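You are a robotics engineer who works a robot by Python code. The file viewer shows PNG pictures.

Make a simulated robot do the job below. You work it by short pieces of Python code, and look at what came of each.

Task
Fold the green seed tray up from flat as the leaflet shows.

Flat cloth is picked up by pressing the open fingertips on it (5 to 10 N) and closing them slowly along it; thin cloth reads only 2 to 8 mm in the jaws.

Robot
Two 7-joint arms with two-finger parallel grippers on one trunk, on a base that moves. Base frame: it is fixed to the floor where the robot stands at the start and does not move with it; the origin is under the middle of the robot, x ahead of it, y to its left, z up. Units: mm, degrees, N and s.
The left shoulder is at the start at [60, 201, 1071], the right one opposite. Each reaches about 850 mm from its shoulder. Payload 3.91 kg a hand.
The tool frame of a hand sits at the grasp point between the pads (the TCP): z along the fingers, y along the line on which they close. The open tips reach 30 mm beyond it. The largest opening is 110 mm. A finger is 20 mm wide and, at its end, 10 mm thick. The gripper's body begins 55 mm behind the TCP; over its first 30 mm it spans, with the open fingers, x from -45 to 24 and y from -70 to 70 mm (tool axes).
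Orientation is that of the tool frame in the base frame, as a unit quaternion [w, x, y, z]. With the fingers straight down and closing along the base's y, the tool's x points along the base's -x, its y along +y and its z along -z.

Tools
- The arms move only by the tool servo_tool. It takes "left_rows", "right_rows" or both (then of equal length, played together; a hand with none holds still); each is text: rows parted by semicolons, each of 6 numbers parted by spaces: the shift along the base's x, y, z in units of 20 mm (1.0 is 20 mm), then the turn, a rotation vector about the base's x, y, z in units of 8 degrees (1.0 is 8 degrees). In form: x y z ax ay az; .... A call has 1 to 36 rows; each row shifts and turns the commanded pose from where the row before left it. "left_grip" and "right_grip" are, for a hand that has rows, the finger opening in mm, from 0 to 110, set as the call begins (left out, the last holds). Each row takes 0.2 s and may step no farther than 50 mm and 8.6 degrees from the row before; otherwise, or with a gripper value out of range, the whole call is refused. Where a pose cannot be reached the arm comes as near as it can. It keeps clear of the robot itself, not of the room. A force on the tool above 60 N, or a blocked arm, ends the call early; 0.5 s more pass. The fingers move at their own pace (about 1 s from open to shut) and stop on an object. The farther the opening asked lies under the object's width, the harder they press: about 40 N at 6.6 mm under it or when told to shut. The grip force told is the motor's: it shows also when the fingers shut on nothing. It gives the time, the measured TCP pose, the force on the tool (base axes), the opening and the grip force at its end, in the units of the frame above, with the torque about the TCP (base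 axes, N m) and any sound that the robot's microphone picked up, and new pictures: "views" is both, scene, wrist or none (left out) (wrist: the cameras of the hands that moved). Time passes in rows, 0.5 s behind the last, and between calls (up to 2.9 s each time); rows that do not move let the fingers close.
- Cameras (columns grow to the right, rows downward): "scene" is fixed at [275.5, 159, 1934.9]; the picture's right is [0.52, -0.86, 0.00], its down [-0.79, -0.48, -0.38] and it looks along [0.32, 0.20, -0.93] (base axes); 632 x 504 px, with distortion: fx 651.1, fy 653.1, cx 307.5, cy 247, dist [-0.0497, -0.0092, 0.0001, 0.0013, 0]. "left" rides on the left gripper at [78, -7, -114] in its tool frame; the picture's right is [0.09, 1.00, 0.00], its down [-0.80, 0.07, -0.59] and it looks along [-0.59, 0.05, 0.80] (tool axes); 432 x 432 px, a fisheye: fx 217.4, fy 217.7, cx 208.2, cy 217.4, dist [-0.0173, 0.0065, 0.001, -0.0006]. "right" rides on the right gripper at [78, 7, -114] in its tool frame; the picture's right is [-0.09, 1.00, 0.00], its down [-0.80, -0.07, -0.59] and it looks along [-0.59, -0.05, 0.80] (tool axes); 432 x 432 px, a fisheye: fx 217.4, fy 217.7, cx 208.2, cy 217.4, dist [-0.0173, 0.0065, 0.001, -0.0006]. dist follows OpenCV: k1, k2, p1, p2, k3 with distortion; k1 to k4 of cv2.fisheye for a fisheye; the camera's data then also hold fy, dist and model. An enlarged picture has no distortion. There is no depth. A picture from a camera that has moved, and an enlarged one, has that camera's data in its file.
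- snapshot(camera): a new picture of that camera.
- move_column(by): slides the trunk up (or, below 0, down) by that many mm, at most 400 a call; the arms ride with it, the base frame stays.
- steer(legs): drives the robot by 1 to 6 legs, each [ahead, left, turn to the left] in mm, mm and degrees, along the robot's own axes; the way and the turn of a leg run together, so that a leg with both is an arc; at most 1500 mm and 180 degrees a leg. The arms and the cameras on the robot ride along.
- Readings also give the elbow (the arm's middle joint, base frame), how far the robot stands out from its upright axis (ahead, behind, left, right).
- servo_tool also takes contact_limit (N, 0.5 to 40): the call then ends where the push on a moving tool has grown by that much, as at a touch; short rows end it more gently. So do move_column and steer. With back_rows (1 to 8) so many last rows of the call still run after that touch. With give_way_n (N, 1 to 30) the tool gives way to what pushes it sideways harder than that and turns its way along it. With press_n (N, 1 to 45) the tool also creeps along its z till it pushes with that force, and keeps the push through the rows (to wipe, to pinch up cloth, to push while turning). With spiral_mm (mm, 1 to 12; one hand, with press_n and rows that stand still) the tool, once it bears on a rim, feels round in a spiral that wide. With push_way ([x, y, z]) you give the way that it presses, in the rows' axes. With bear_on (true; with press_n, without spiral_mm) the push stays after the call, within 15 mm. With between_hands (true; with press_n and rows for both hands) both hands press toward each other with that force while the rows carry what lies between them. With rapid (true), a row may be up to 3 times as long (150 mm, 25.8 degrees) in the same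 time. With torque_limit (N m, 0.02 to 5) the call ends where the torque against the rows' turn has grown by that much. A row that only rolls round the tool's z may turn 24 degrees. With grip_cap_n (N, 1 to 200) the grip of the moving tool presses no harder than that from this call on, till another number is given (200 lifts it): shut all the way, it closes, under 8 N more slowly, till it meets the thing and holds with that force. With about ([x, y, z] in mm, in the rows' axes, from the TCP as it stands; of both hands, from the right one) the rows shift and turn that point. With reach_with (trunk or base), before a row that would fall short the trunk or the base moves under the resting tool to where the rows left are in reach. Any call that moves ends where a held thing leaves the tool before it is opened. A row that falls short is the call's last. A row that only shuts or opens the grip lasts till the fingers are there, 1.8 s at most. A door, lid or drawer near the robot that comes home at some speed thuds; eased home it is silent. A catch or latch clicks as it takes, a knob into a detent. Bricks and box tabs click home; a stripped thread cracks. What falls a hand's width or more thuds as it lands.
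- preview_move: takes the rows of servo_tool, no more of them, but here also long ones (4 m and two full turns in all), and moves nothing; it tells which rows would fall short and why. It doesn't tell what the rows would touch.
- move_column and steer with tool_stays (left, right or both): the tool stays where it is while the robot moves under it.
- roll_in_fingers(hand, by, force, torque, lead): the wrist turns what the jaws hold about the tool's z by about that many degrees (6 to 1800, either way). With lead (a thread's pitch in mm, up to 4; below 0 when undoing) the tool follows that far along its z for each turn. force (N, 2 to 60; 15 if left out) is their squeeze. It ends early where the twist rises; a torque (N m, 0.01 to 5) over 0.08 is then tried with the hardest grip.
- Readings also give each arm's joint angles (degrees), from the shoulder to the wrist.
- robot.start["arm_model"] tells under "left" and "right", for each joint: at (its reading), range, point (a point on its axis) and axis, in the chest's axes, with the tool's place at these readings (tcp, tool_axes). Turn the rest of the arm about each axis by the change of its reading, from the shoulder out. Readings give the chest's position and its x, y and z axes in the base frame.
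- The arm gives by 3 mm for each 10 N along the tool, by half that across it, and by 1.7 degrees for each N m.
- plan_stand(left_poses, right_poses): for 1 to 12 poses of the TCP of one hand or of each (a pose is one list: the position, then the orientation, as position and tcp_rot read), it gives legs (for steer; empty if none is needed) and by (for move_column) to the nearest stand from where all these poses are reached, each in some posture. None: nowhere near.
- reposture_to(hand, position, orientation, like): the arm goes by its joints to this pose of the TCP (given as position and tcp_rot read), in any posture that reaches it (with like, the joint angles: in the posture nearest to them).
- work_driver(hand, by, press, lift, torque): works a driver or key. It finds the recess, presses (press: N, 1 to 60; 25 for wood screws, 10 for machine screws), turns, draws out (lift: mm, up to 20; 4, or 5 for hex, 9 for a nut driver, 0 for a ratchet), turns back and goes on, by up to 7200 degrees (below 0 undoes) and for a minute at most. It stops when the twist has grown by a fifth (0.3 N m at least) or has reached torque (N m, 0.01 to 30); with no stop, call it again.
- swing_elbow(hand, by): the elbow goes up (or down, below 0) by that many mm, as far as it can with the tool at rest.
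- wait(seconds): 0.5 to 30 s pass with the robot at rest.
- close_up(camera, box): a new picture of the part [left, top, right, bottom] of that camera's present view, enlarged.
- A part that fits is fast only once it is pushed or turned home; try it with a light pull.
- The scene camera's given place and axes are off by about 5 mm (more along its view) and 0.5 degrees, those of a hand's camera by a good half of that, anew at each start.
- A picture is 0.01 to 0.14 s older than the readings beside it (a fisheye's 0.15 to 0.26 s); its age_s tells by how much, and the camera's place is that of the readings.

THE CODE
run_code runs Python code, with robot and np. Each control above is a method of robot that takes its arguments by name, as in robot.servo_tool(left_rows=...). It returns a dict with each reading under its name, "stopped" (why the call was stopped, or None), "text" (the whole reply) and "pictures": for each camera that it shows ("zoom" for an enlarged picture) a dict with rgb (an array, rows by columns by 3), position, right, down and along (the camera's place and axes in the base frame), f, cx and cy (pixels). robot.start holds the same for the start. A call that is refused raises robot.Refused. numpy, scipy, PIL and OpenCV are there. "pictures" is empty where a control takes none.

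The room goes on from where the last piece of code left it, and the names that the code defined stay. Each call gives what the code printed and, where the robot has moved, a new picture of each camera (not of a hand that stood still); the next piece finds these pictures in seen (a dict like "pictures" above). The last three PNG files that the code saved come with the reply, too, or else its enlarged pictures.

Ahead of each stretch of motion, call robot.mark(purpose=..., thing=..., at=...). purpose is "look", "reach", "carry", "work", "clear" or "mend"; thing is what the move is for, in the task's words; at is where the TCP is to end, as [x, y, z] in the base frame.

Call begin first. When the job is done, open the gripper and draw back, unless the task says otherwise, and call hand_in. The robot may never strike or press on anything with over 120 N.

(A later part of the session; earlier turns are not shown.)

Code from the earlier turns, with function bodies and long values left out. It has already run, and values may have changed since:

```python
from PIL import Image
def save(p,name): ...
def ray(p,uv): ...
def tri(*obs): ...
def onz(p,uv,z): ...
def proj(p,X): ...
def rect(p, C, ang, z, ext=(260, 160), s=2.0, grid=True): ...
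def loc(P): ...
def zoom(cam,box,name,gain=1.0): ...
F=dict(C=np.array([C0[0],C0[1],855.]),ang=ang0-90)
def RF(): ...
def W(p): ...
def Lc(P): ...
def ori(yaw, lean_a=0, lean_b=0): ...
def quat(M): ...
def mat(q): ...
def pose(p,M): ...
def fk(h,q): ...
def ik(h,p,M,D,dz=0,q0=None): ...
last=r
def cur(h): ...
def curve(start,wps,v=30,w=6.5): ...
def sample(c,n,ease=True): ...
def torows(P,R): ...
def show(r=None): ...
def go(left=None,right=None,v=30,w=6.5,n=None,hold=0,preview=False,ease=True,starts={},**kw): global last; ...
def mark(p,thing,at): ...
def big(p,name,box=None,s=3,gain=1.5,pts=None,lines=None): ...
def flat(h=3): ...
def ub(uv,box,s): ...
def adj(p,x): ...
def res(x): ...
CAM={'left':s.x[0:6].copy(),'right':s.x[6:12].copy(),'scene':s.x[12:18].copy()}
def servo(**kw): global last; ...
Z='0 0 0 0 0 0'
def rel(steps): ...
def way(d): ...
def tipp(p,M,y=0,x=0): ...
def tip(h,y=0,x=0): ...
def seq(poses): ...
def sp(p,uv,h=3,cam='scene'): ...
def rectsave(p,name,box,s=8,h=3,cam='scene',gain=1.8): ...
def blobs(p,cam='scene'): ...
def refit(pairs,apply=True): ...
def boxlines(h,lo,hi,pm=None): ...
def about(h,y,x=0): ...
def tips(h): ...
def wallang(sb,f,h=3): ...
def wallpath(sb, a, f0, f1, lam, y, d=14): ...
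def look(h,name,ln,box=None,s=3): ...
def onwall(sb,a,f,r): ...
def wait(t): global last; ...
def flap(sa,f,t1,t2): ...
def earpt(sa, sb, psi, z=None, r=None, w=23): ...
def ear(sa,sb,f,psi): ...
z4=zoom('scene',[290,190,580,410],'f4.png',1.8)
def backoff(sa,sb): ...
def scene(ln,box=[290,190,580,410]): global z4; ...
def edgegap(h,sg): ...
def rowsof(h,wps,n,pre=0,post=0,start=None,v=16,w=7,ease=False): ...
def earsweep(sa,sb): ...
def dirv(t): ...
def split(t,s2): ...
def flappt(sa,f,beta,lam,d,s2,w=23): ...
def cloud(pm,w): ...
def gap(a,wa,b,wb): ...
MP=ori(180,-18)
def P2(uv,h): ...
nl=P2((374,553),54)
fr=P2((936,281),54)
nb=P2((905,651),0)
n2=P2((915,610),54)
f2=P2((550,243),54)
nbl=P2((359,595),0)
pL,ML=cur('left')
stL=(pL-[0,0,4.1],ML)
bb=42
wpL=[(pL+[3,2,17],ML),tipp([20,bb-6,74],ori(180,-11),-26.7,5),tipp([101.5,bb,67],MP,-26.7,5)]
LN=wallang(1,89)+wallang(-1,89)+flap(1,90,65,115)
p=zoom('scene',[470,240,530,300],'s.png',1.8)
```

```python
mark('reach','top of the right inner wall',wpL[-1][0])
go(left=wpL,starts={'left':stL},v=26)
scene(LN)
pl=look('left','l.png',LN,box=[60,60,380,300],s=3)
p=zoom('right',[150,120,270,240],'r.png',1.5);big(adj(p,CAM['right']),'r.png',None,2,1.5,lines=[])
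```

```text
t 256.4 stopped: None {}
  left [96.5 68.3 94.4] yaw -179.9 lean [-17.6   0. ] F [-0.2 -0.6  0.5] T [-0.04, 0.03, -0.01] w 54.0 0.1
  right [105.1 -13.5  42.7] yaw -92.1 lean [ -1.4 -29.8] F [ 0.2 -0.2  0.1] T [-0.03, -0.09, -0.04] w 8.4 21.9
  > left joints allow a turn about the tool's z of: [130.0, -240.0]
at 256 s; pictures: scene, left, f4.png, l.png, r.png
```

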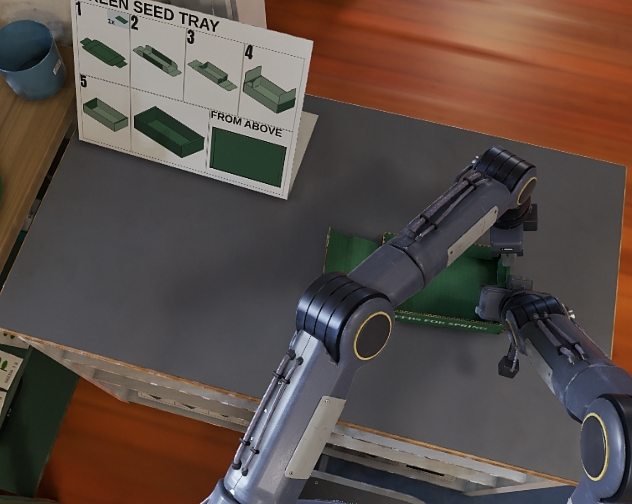

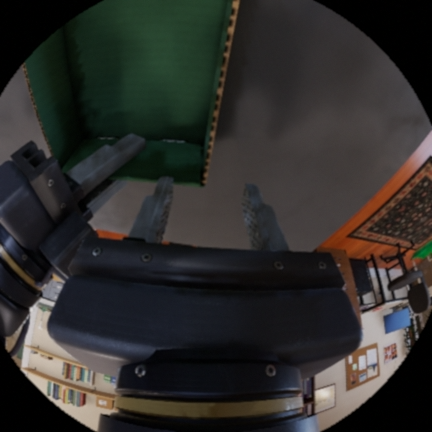

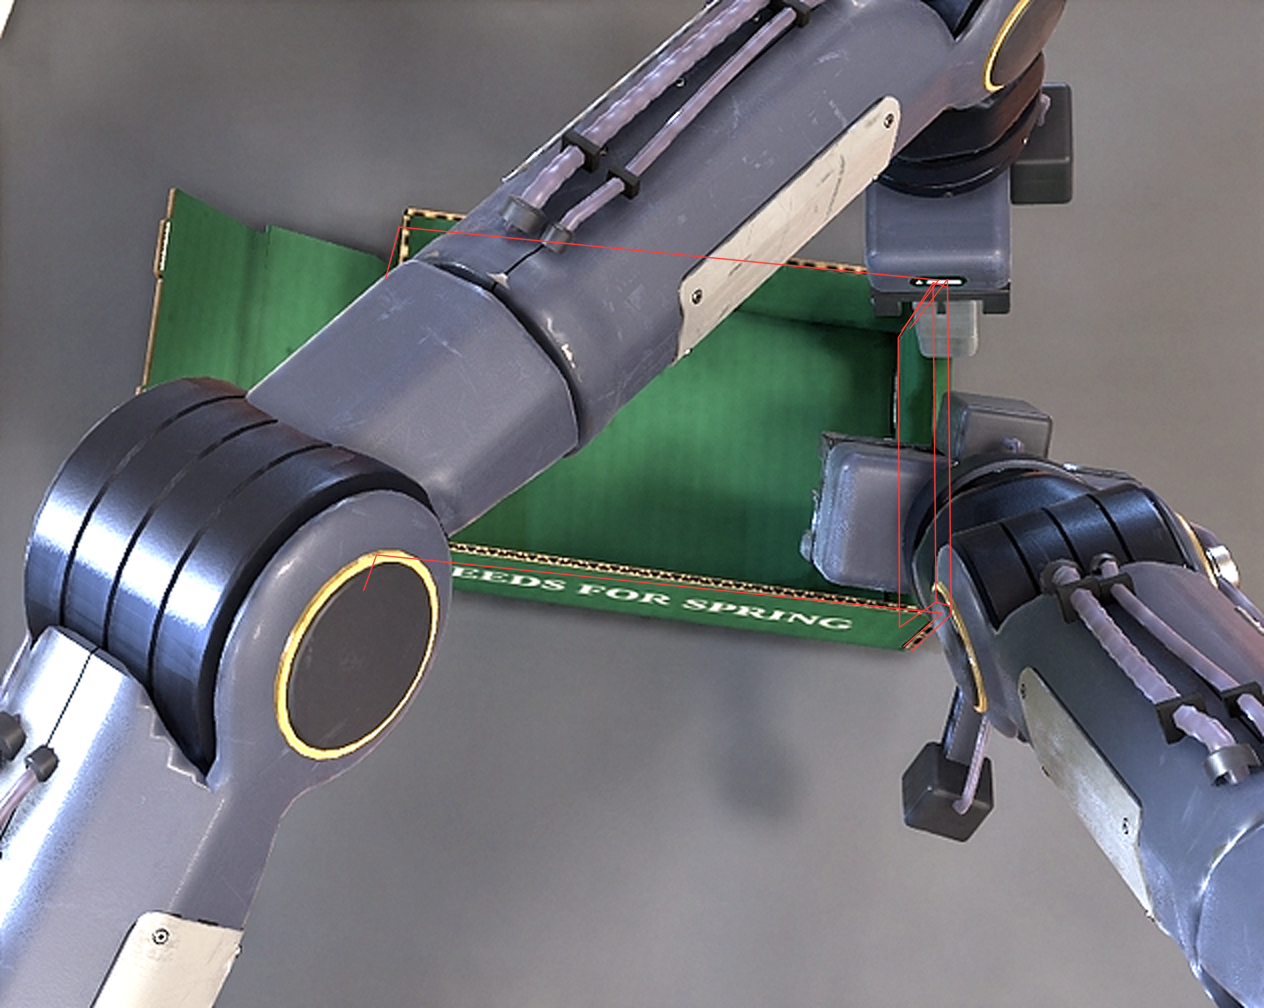

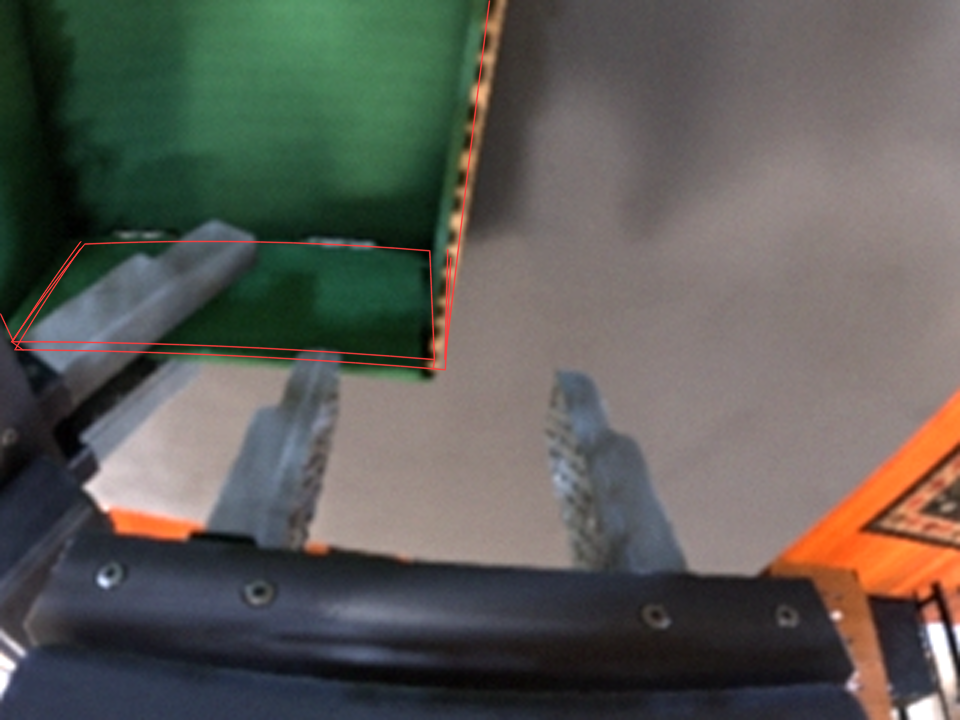

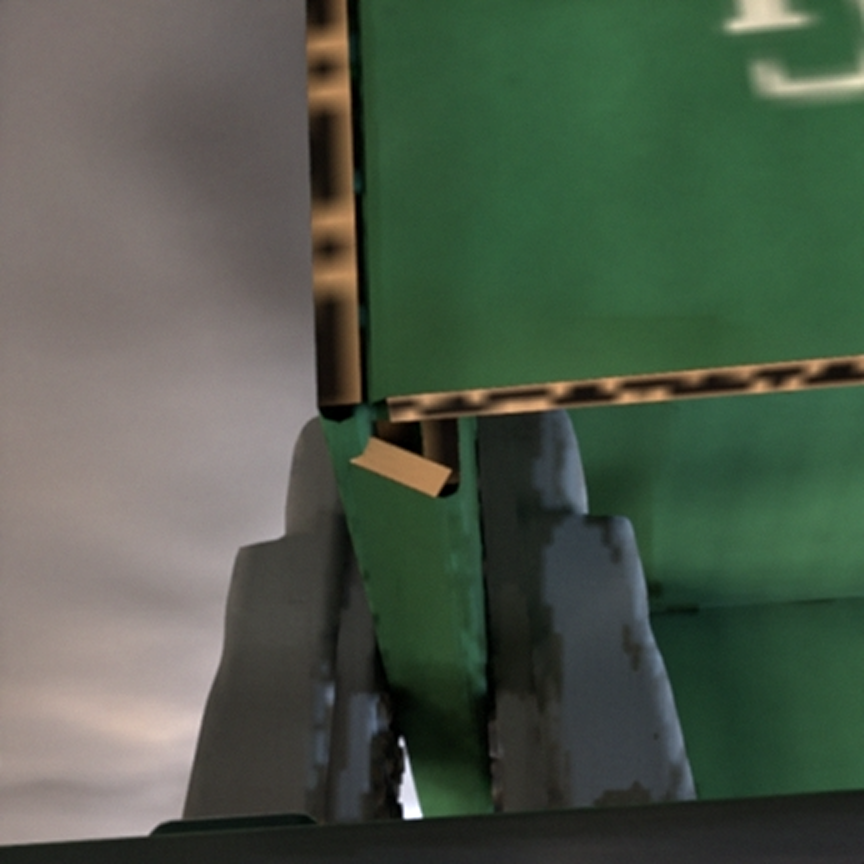

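```python
mark('work','top of the right inner wall',cur('left')[0]-[0,0,11])
servo(left_rows=rel([[0,0,-2.5]]*3+[[0,0,-1.5]]*6),contact_limit=10)
print(tip('left',-27,5))
```

```text
t 258.5 stopped: stopped in row 8 (left hand): the force on the tool changed by as much as was asked; the commanded pose now lies on the row's line, as far along as the tool got {}
  left [94.3 67.3 87.9] yaw -179.6 lean [-18.4   0.5] F [-0.8 -0.4  0.1] T [-0.04, 0.01, -0.06] w 54.0 0.3
  right [103.2 -14.   40.9] yaw -92.2 lean [ -1.2 -29.5] F [1.  0.9 1.1] T [0.07, -0.02, 0.01] w 8.4 21.8
  > left joints allow a turn about the tool's z of: [130.0, -240.0]
  > stopped in row 8 (left hand): the force on the tool changed by as much as was asked; the commanded pose now lies on the row's line, as far along as the tool got
[99.1 40.  58.2]
at 258 s; pictures: scene, left
```

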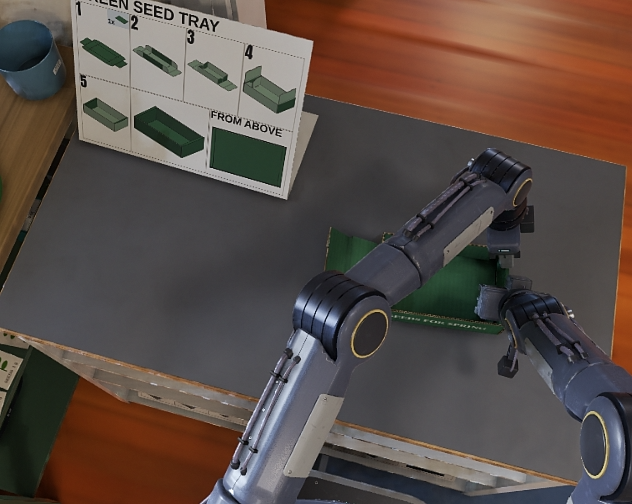

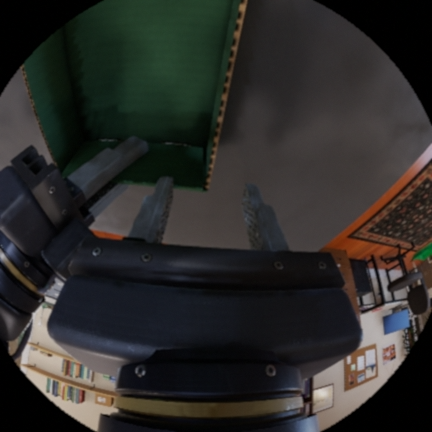

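```python
servo(left_rows=rel([[0,0,-4],[0,0,-3],[0,0,-2],[0,0,-1],[0,0,-0.5],[0,0,0],[0,0,0]]),right_rows='; '.join([Z]*7),right_grip=0,grip_cap_n=5)
print(tip('left',-27,5))
p=zoom('left',[60,100,240,220],'l.png',2.2)
p=zoom('right',[150,120,270,240],'r.png',1.5);big(adj(p,CAM['right']),'r.png',None,2,1.5,lines=[])
```

```text
t 259.9 stopped: None {}
  left [93.9 66.9 87.4] yaw -179.6 lean [-18.4   0.7] F [-0.6 -2.7 17.6] T [-0.66, -0.11, -0.03] w 54.3 1.5
  right [102.9 -14.2  40.5] yaw -92.3 lean [ -1.3 -29.2] F [2.2 3.4 0.5] T [0.07, -0.02, 0.01] w 9.2 6.3
  > left joints allow a turn about the tool's z of: [130.0, -240.0]
  > right joints allow a turn about the tool's z of: [230.0, -240.0]
[98.7 39.5 57.8]
at 260 s; pictures: scene, l.png, r.png
```

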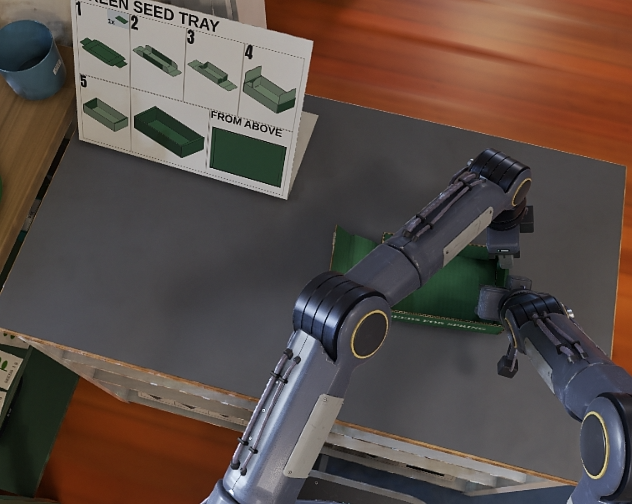

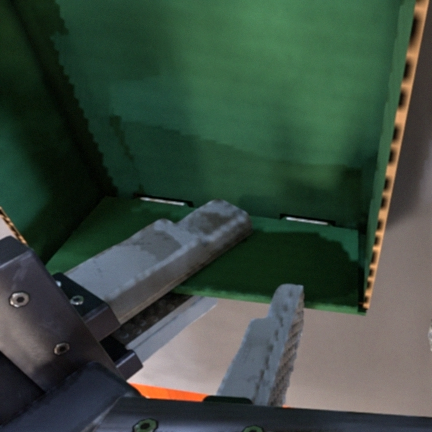

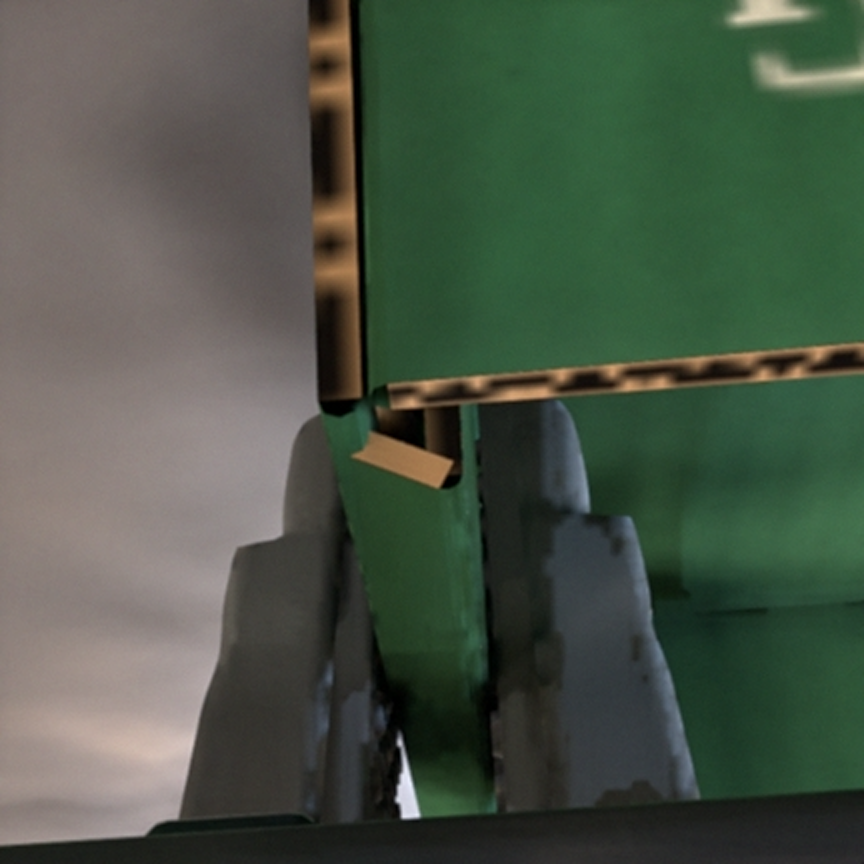

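```python
p=zoom('left',[108,112,208,172],'l.png',2.2);big(adj(p,CAM['left']),'l.png',None,3,2.6,lines=[])
p=zoom('scene',[480,255,520,295],'s.png',1.8);big(adj(p,CAM['scene']),'s.png',None,2,2.2,lines=[])
print(last['text'])
```

```text
time: 259.9
left_position: [800.4, 91.1, 947.2]
left_tcp_rot: [0.131, 0.53, 0.833, -0.092]
left_ft_force: [-2.7, -0.6, 17.6]
left_mean force: [-2.16, -0.73, 17.3]
left_ft_torque: [-0.38, 0.55, -0.03]
left_gripper_width: 54.3
left_gripper_force: 1.5
left_joint angles: [-18.9, 76.2, 13.6, 35.1, -16.1, 69.6, -53.6]
left_elbow: [500.5, 239.3, 1183.4]
right_position: [730.6, 48.9, 900.3]
right_tcp_rot: [0.248, -0.188, 0.949, 0.048]
right_ft_force: [4.0, -0.6, 0.5]
right_mean force: [3.73, 0.91, 0.25]
right_ft_torque: [0.01, -0.07, 0.01]
right_gripper_width: 9.2
right_gripper_force: 6.3
right_joint angles: [-28.7, 48.5, -25.6, 102.9, -22.0, 7.7, 25.4]
right_elbow: [498.6, -66.1, 1324.8]
left joints allow a turn about the tool's z of: [130.0, -240.0]
right joints allow a turn about the tool's z of: [230.0, -240.0]
trunk travel left (down, up): [-515.0, 75.0]
robot x, y, heading: [179.8, 13.0, 16.2]
stands out: [674.0, 291.0, 291.0, 296.0]
chest position: [163.4, 3.1, 1073.5]
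chest axes: [[0.9587, 0.2838, 0.0182], [-0.2839, 0.9589, 0.0002], [-0.0174, -0.0053, 0.9998]]
at 260 s; pictures: l.png, s.png
```

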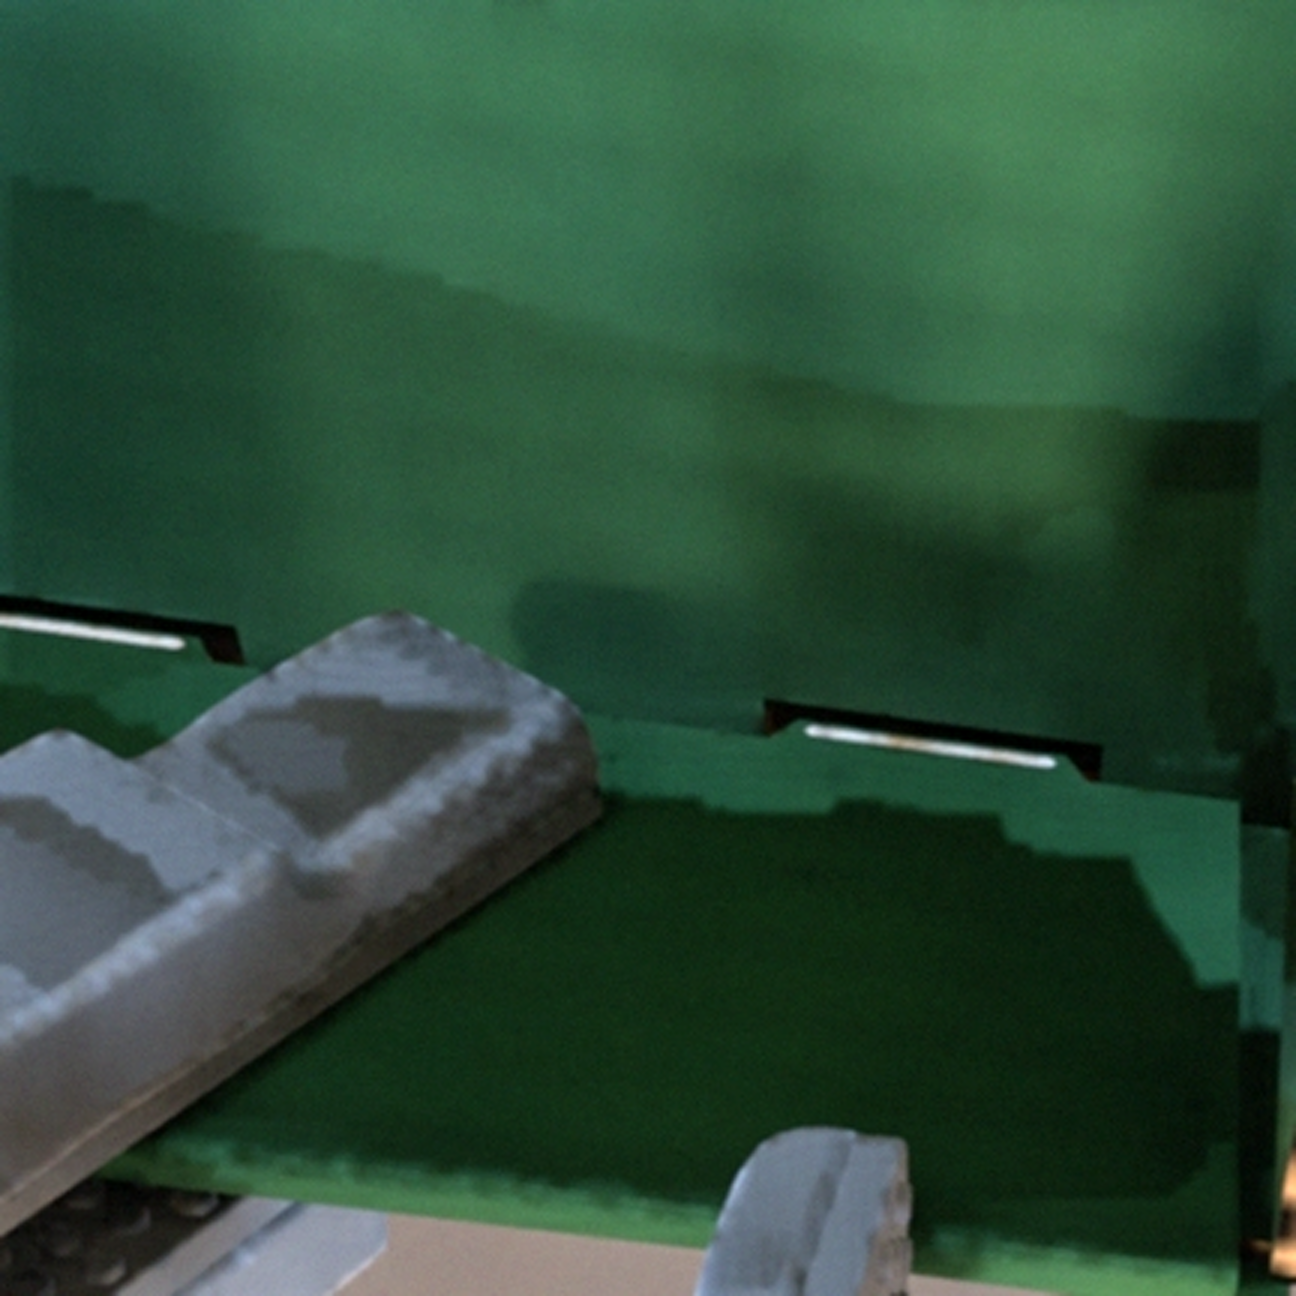

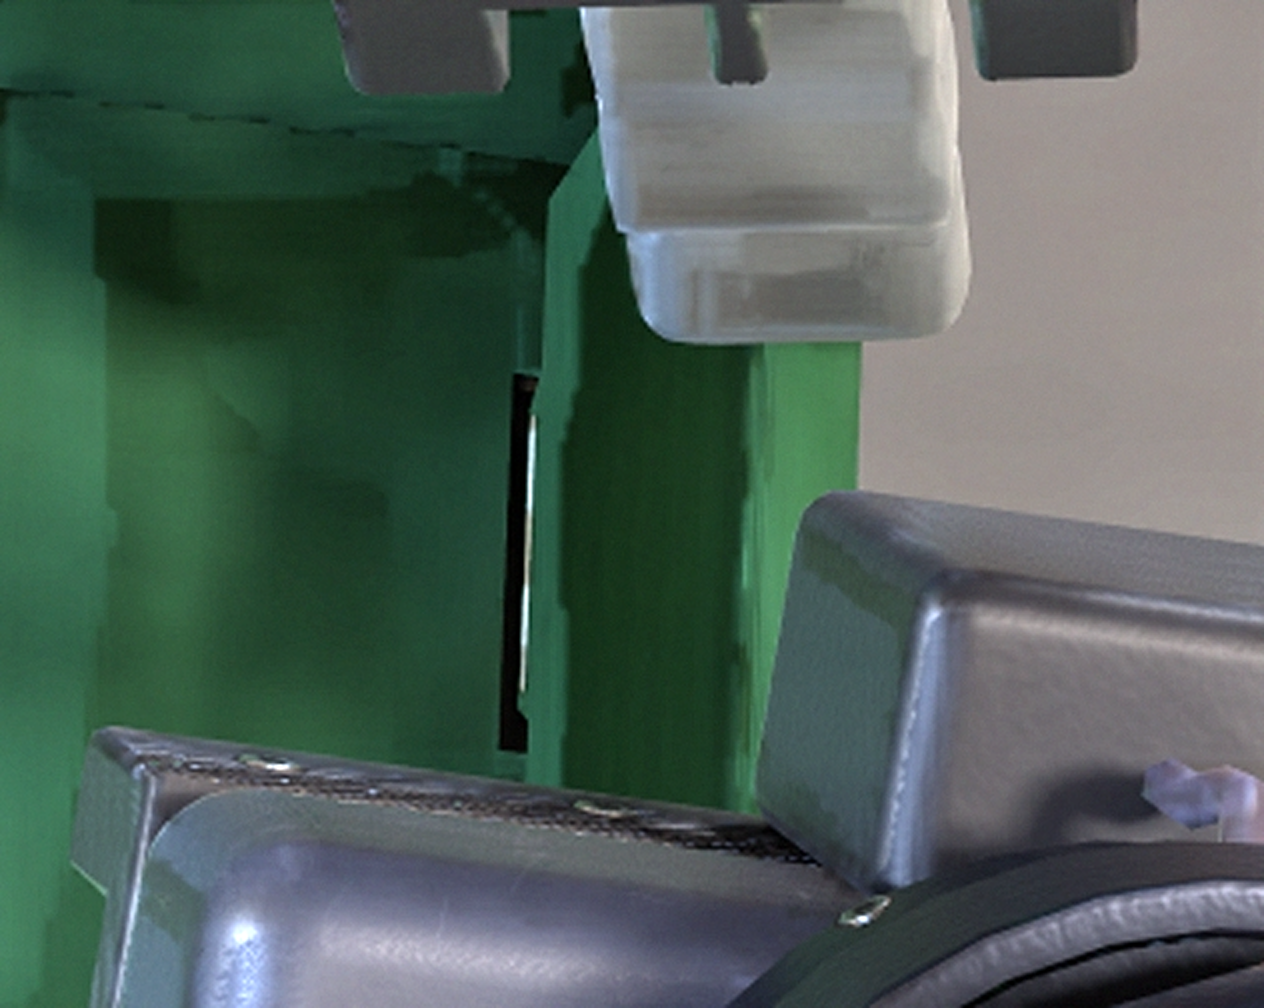

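```python
servo(left_rows=rel([[0,0,0]]*3+[[0,0,-1.5],[0,0,-1.5],[0,0,-1],[0,0,0]]),right_rows='; '.join([Z]*7),right_grip=0,grip_cap_n=2)
print(tip('left',-27,5))
def pics():
    p=zoom('left',[100,112,208,172],'l.png',2.2);big(adj(p,CAM['left']),'l.png',None,2,2.6,lines=[])
    p=zoom('scene',[480,255,520,295],'s.png',2.2)
    p=zoom('right',[150,120,270,240],'r.png',1.5);big(adj(p,CAM['right']),'r.png',None,2,1.5,lines=[])
pics()
```

```text
t 261.4 stopped: None {}
  left [94.1 67.4 85.5] yaw -179.6 lean [-18.5   0.8] F [-0.7 -1.9 19.9] T [-0.68, -0.15, -0.07] w 54.3 1.6
  right [103.3 -13.9  40.8] yaw -92.4 lean [ -0.9 -29.1] F [-0.7  2.  -0.7] T [-0.04, -0.05, 0.01] w 9.5 4.6
  > left joints allow a turn about the tool's z of: [130.0, -240.0]
  > right joints allow a turn about the tool's z of: [230.0, -240.0]
[99.  39.9 55.9]
at 262 s; pictures: scene, l.png, s.png, r.png
```

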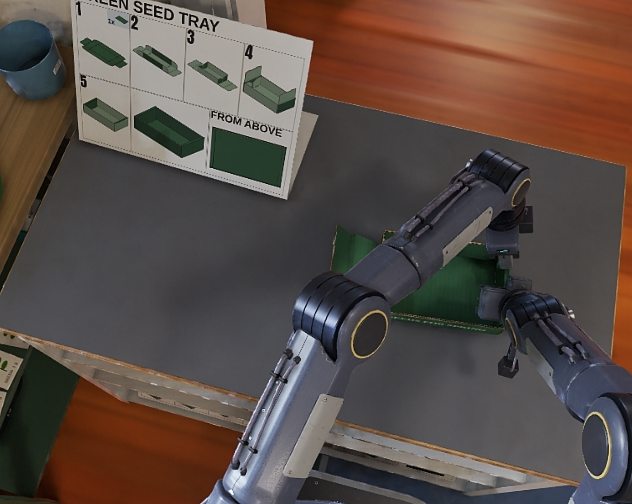

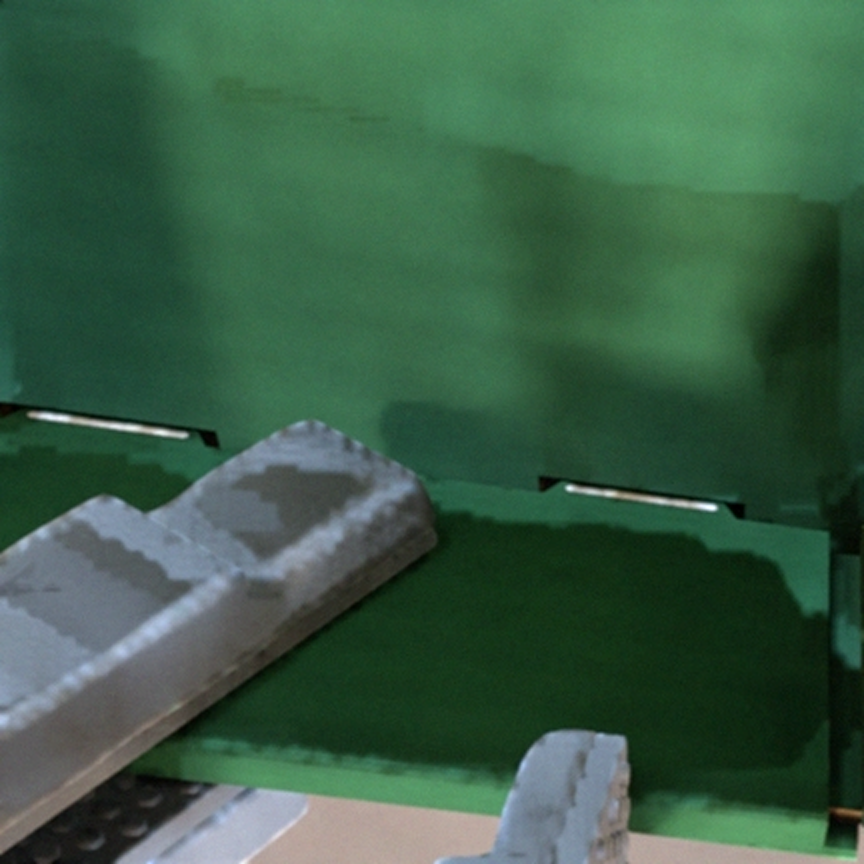

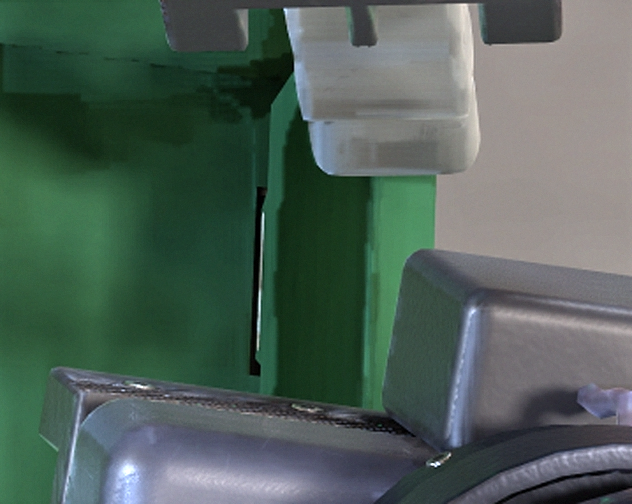

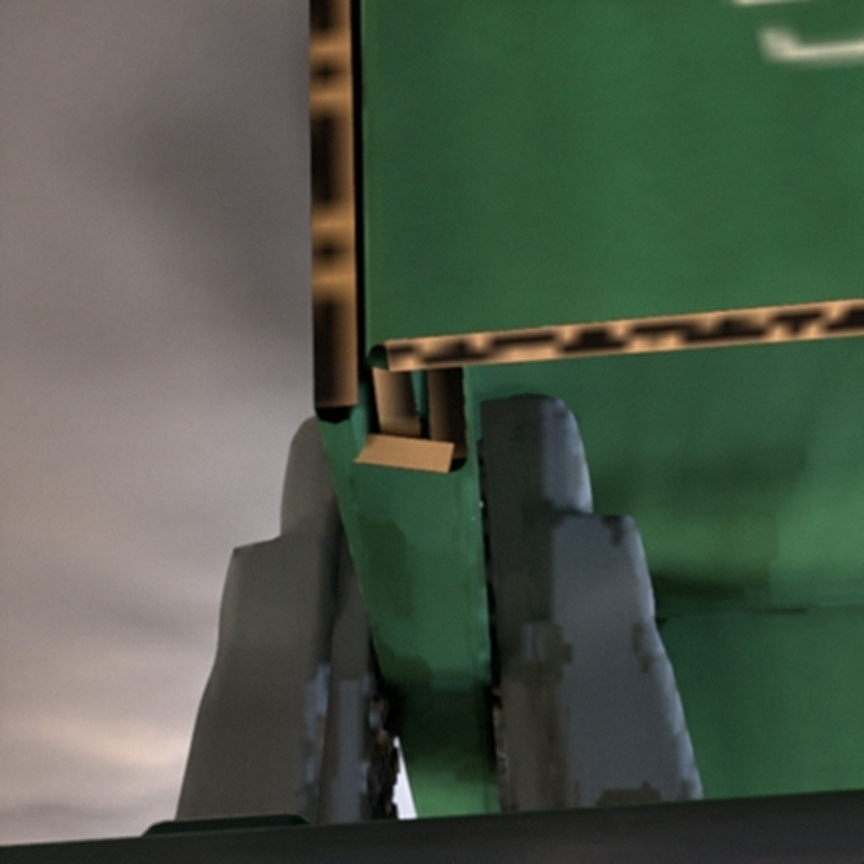

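```python
servo(left_rows=rel([[0,0,-2],[0,0,-2],[0,0,-1.5],[0,0,-1],[0,0,0]]))
print(tip('left',-27,5))
pics()
```

```text
t 262.9 stopped: None {}
  left [95.  66.7 83.4] yaw -179.7 lean [-18.8   1.1] F [-3.  -3.7 28.5] T [-0.89, -0.21, -0.09] w 54.5 2.1
  right [103.6 -14.   40.8] yaw -92.5 lean [ -0.8 -29.2] F [-0.4  3.3  0.2] T [-0.05, 0.04, 0.06] w 9.6 4.4
  > left joints allow a turn about the tool's z of: [130.0, -240.0]
[99.9 39.1 53.9]
at 263 s; pictures: scene, l.png, s.png, r.png
```

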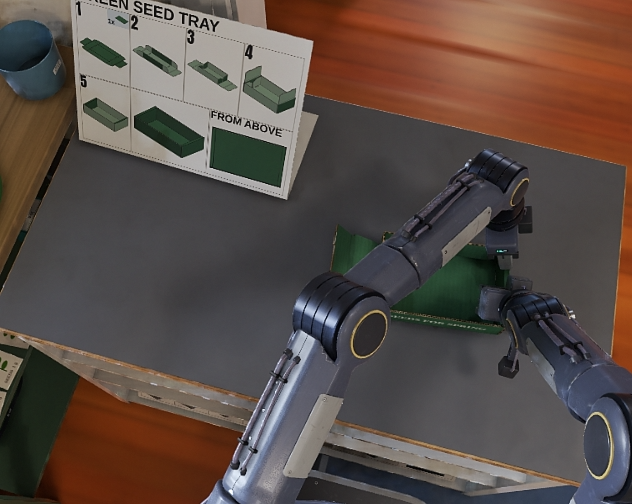

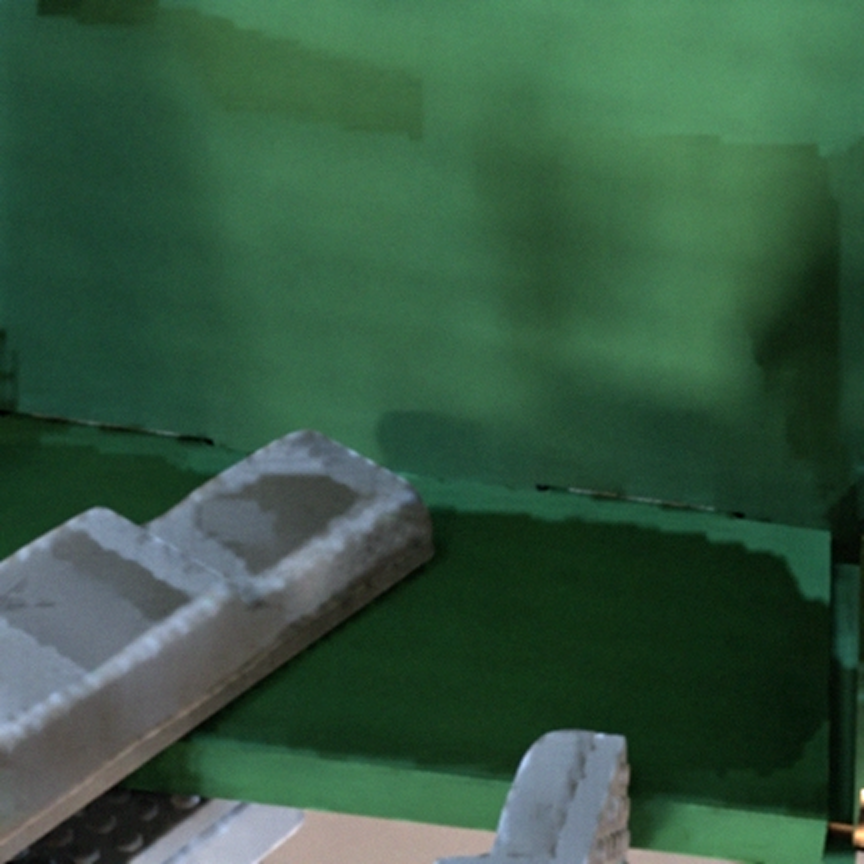

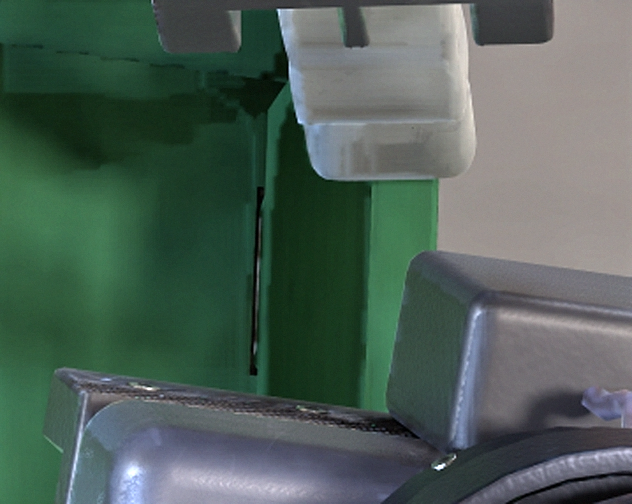

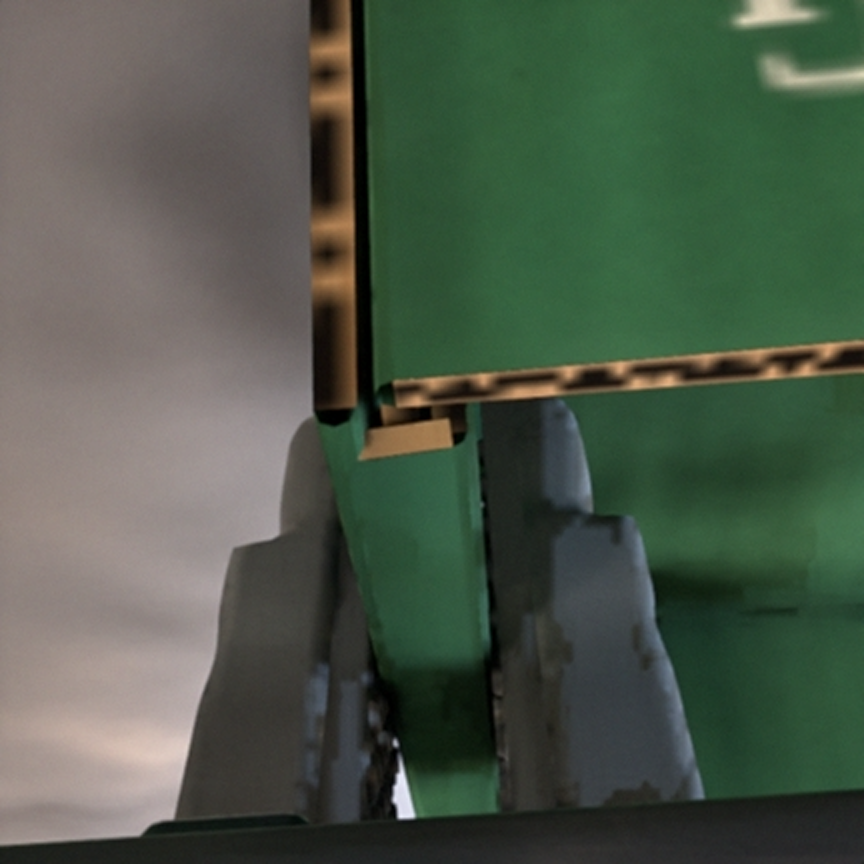

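```python
print(last['text']);print([k for k in last.keys()])
p=zoom('left',[160,130,208,170],'l.png',2.2);big(adj(p,CAM['left']),'l.png',None,2,3.0,lines=[])
p=zoom('scene',[485,260,510,285],'s.png',2.6)
p=zoom('right',[130,60,290,220],'r.png',1.5);big(adj(p,CAM['right']),'r.png',None,2,1.5,lines=[])
```

```text
time: 262.9
left_position: [800.7, 90.0, 943.2]
left_tcp_rot: [0.132, 0.531, 0.831, -0.096]
left_ft_force: [-4.6, 1.2, 28.5]
left_ft_torque: [-0.56, 0.72, -0.09]
left_gripper_width: 54.5
left_gripper_force: 2.1
left_joint angles: [-18.6, 76.8, 13.8, 34.6, -15.9, 69.6, -54.1]
left_elbow: [502.6, 238.9, 1179.6]
right_position: [731.0, 48.4, 900.6]
right_tcp_rot: [0.247, -0.188, 0.949, 0.052]
right_ft_force: [2.8, 1.7, 0.2]
right_ft_torque: [0.02, 0.06, 0.06]
right_gripper_width: 9.6
right_gripper_force: 4.4
right_joint angles: [-27.8, 48.3, -24.9, 102.9, -22.1, 7.5, 25.0]
right_elbow: [498.2, -74.4, 1321.9]
left joints allow a turn about the tool's z of: [130.0, -240.0]
trunk travel left (down, up): [-515.0, 75.0]
robot x, y, heading: [179.8, 13.0, 16.2]
stands out: [675.0, 292.0, 291.0, 295.0]
chest position: [162.1, 4.1, 1074.0]
chest axes: [[0.9587, 0.2839, 0.019], [-0.284, 0.9588, -0.0002], [-0.0183, -0.0052, 0.9998]]
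['stopped', 'text', 'time', 'left_position', 'left_tcp_rot', 'left_ft_force', 'left_ft_torque', 'left_gripper_width', 'left_gripper_force', 'left_joint angles', 'left_elbow', 'right_position', 'right_tcp_rot', 'right_ft_force', 'right_ft_torque', 'right_gripper_width', 'right_gripper_force', 'right_joint angles', 'right_elbow', "left joints allow a turn about the tool's z of", 'trunk travel left (down, up)', 'robot x, y, heading', 'stands out', 'chest position', 'chest axes', 'pictures']
at 263 s; pictures: l.png, s.png, r.png
```

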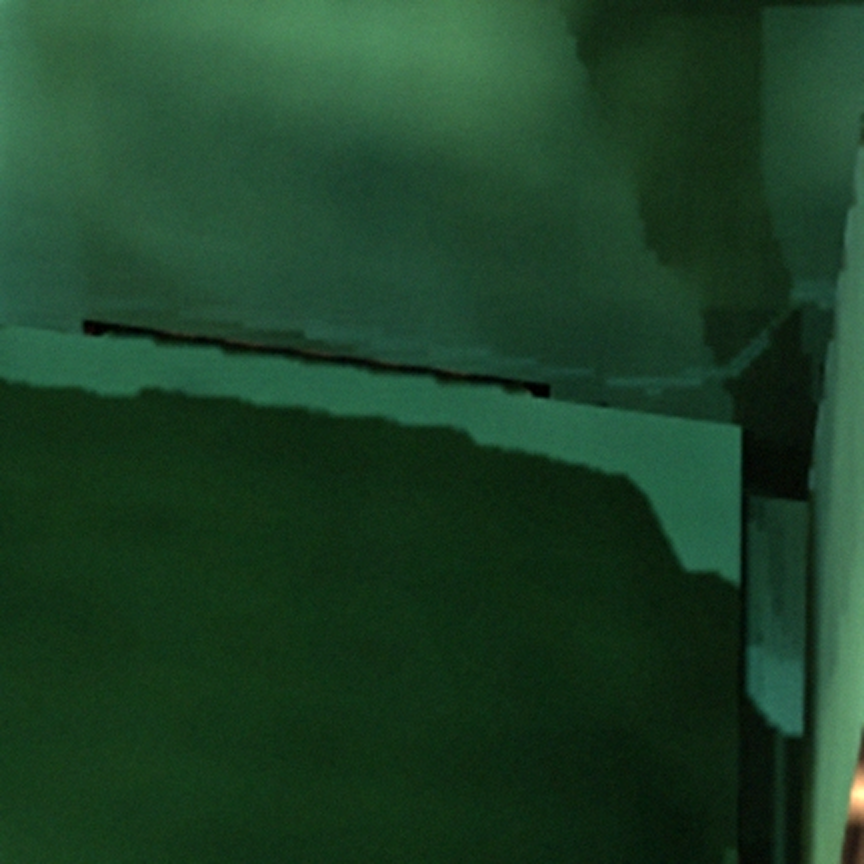

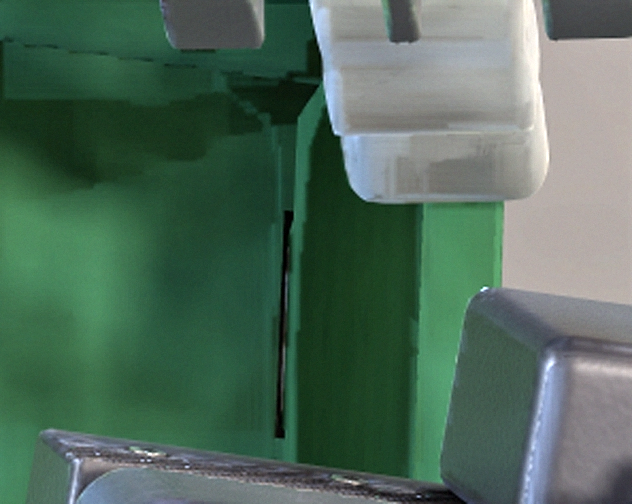

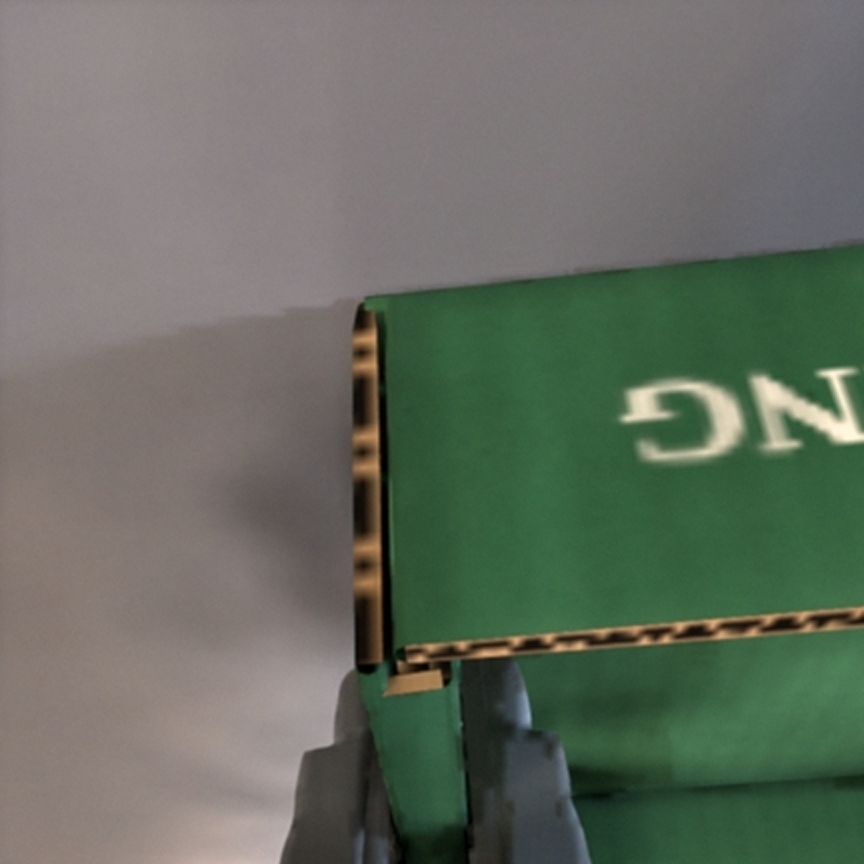

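```python
servo(left_rows=rel([[0,0,-2],[0,0,-2],[0,0,-1.5],[0,0,0]]))
print(tip('left',-27,5))
pics()
```

```text
t 263.8 stopped: None {}
  left [94.7 66.6 83.1] yaw -179.6 lean [-19.2   1.1] F [-4.  -1.5 37.3] T [-1.06, -0.26, -0.15] w 54.4 1.5
  right [103.4 -14.   40.8] yaw -92.5 lean [ -0.8 -29.2] F [0.1 3.1 0.3] T [-0.04, 0.05, 0.06] w 9.6 3.5
  > left joints allow a turn about the tool's z of: [130.0, -240.0]
[99.9 39.  53.7]
at 264 s; pictures: scene, l.png, s.png, r.png
```

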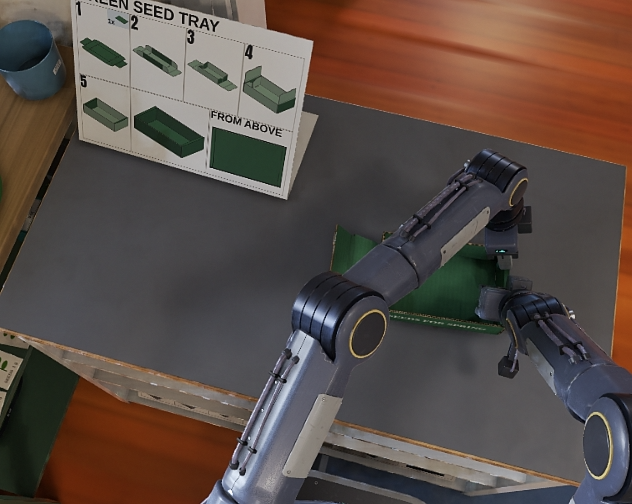

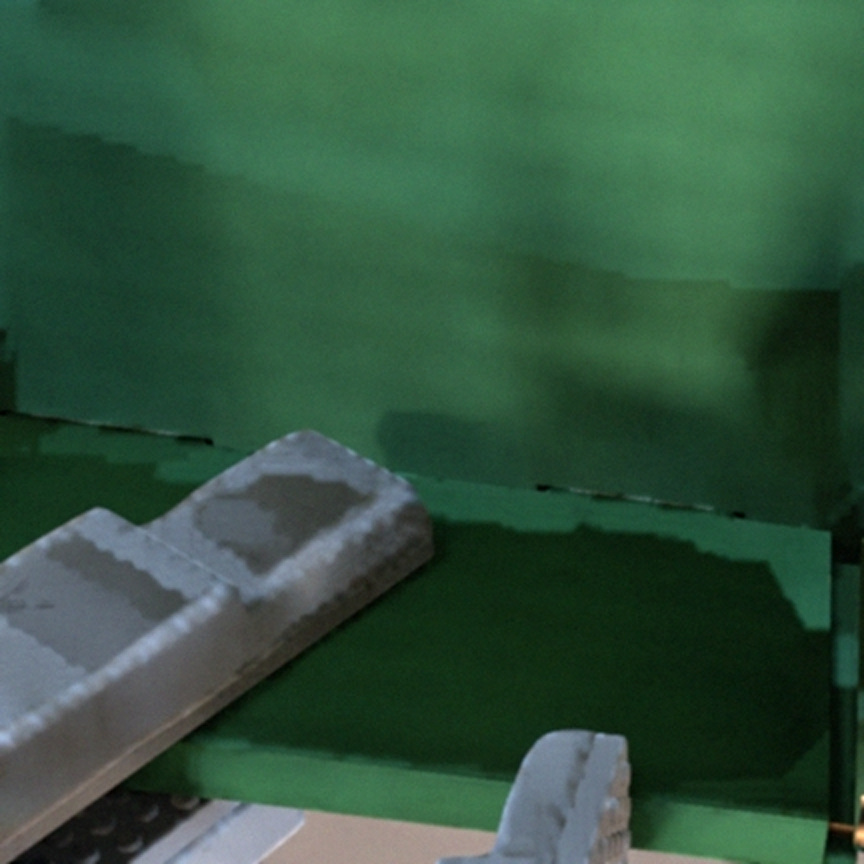

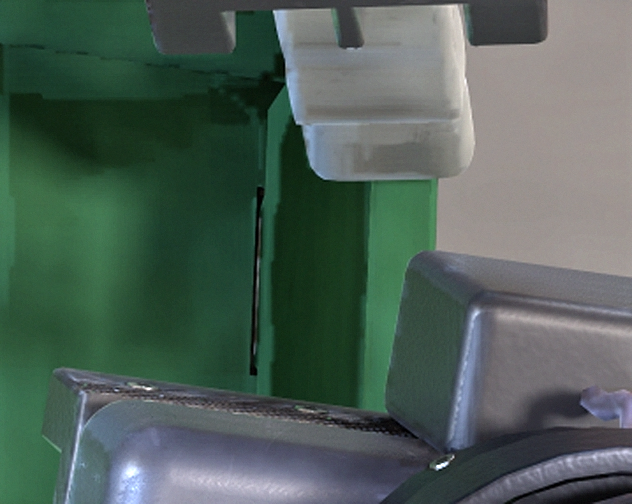

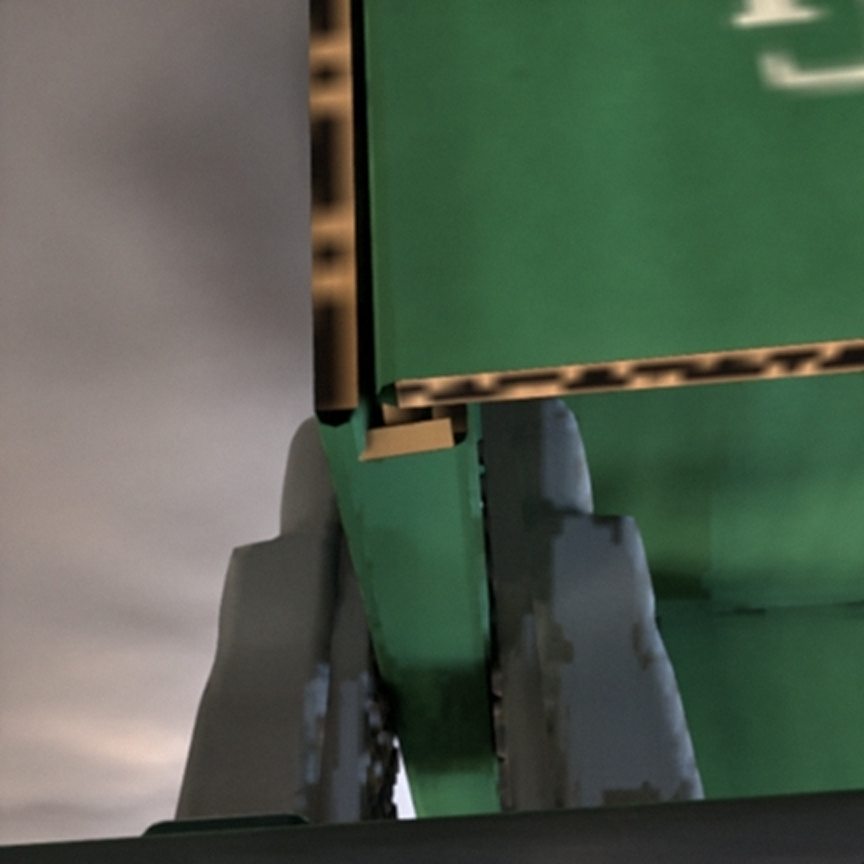

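```python
_cu=robot.close_up
def zoom(cam,box,name,gain=1.0):
    r=robot.close_up(camera=cam,box=[int(round(x)) for x in box]);p=r['pictures']['zoom']
    for l in r['text'].split('\n'):
        if any(k in l.lower() for k in ('click','sound','hear','micro')): print('ZOOM >',l)
    Image.fromarray(np.clip(np.asarray(p['rgb'])*float(gain),0,255).astype('uint8')).save(name)
    return p
mark('work','right inner wall',cur('right')[0])
servo(right_rows='; '.join([Z]*4),right_grip=0,grip_cap_n=16)
pics()
print(robot.close_up(camera='scene',box=[480,255,520,295])['text'])
```

```text
t 264.7 stopped: None {}
  left [94.6 66.7 83.1] yaw -179.4 lean [-19.3   1.2] F [-4.2 -1.6 37.2] T [-1.11, -0.2, -0.14] w 54.4 1.2
  right [103.3 -14.   40.8] yaw -92.4 lean [ -1.1 -29.5] F [2.8 3.8 0.1] T [-0.02, 0.12, 0.09] w 9.2 15.0
  > right joints allow a turn about the tool's z of: [230.0, -240.0]
12.59 times; it has an f, cx and cy of its own
at 265 s; pictures: scene, l.png, s.png, r.png
```

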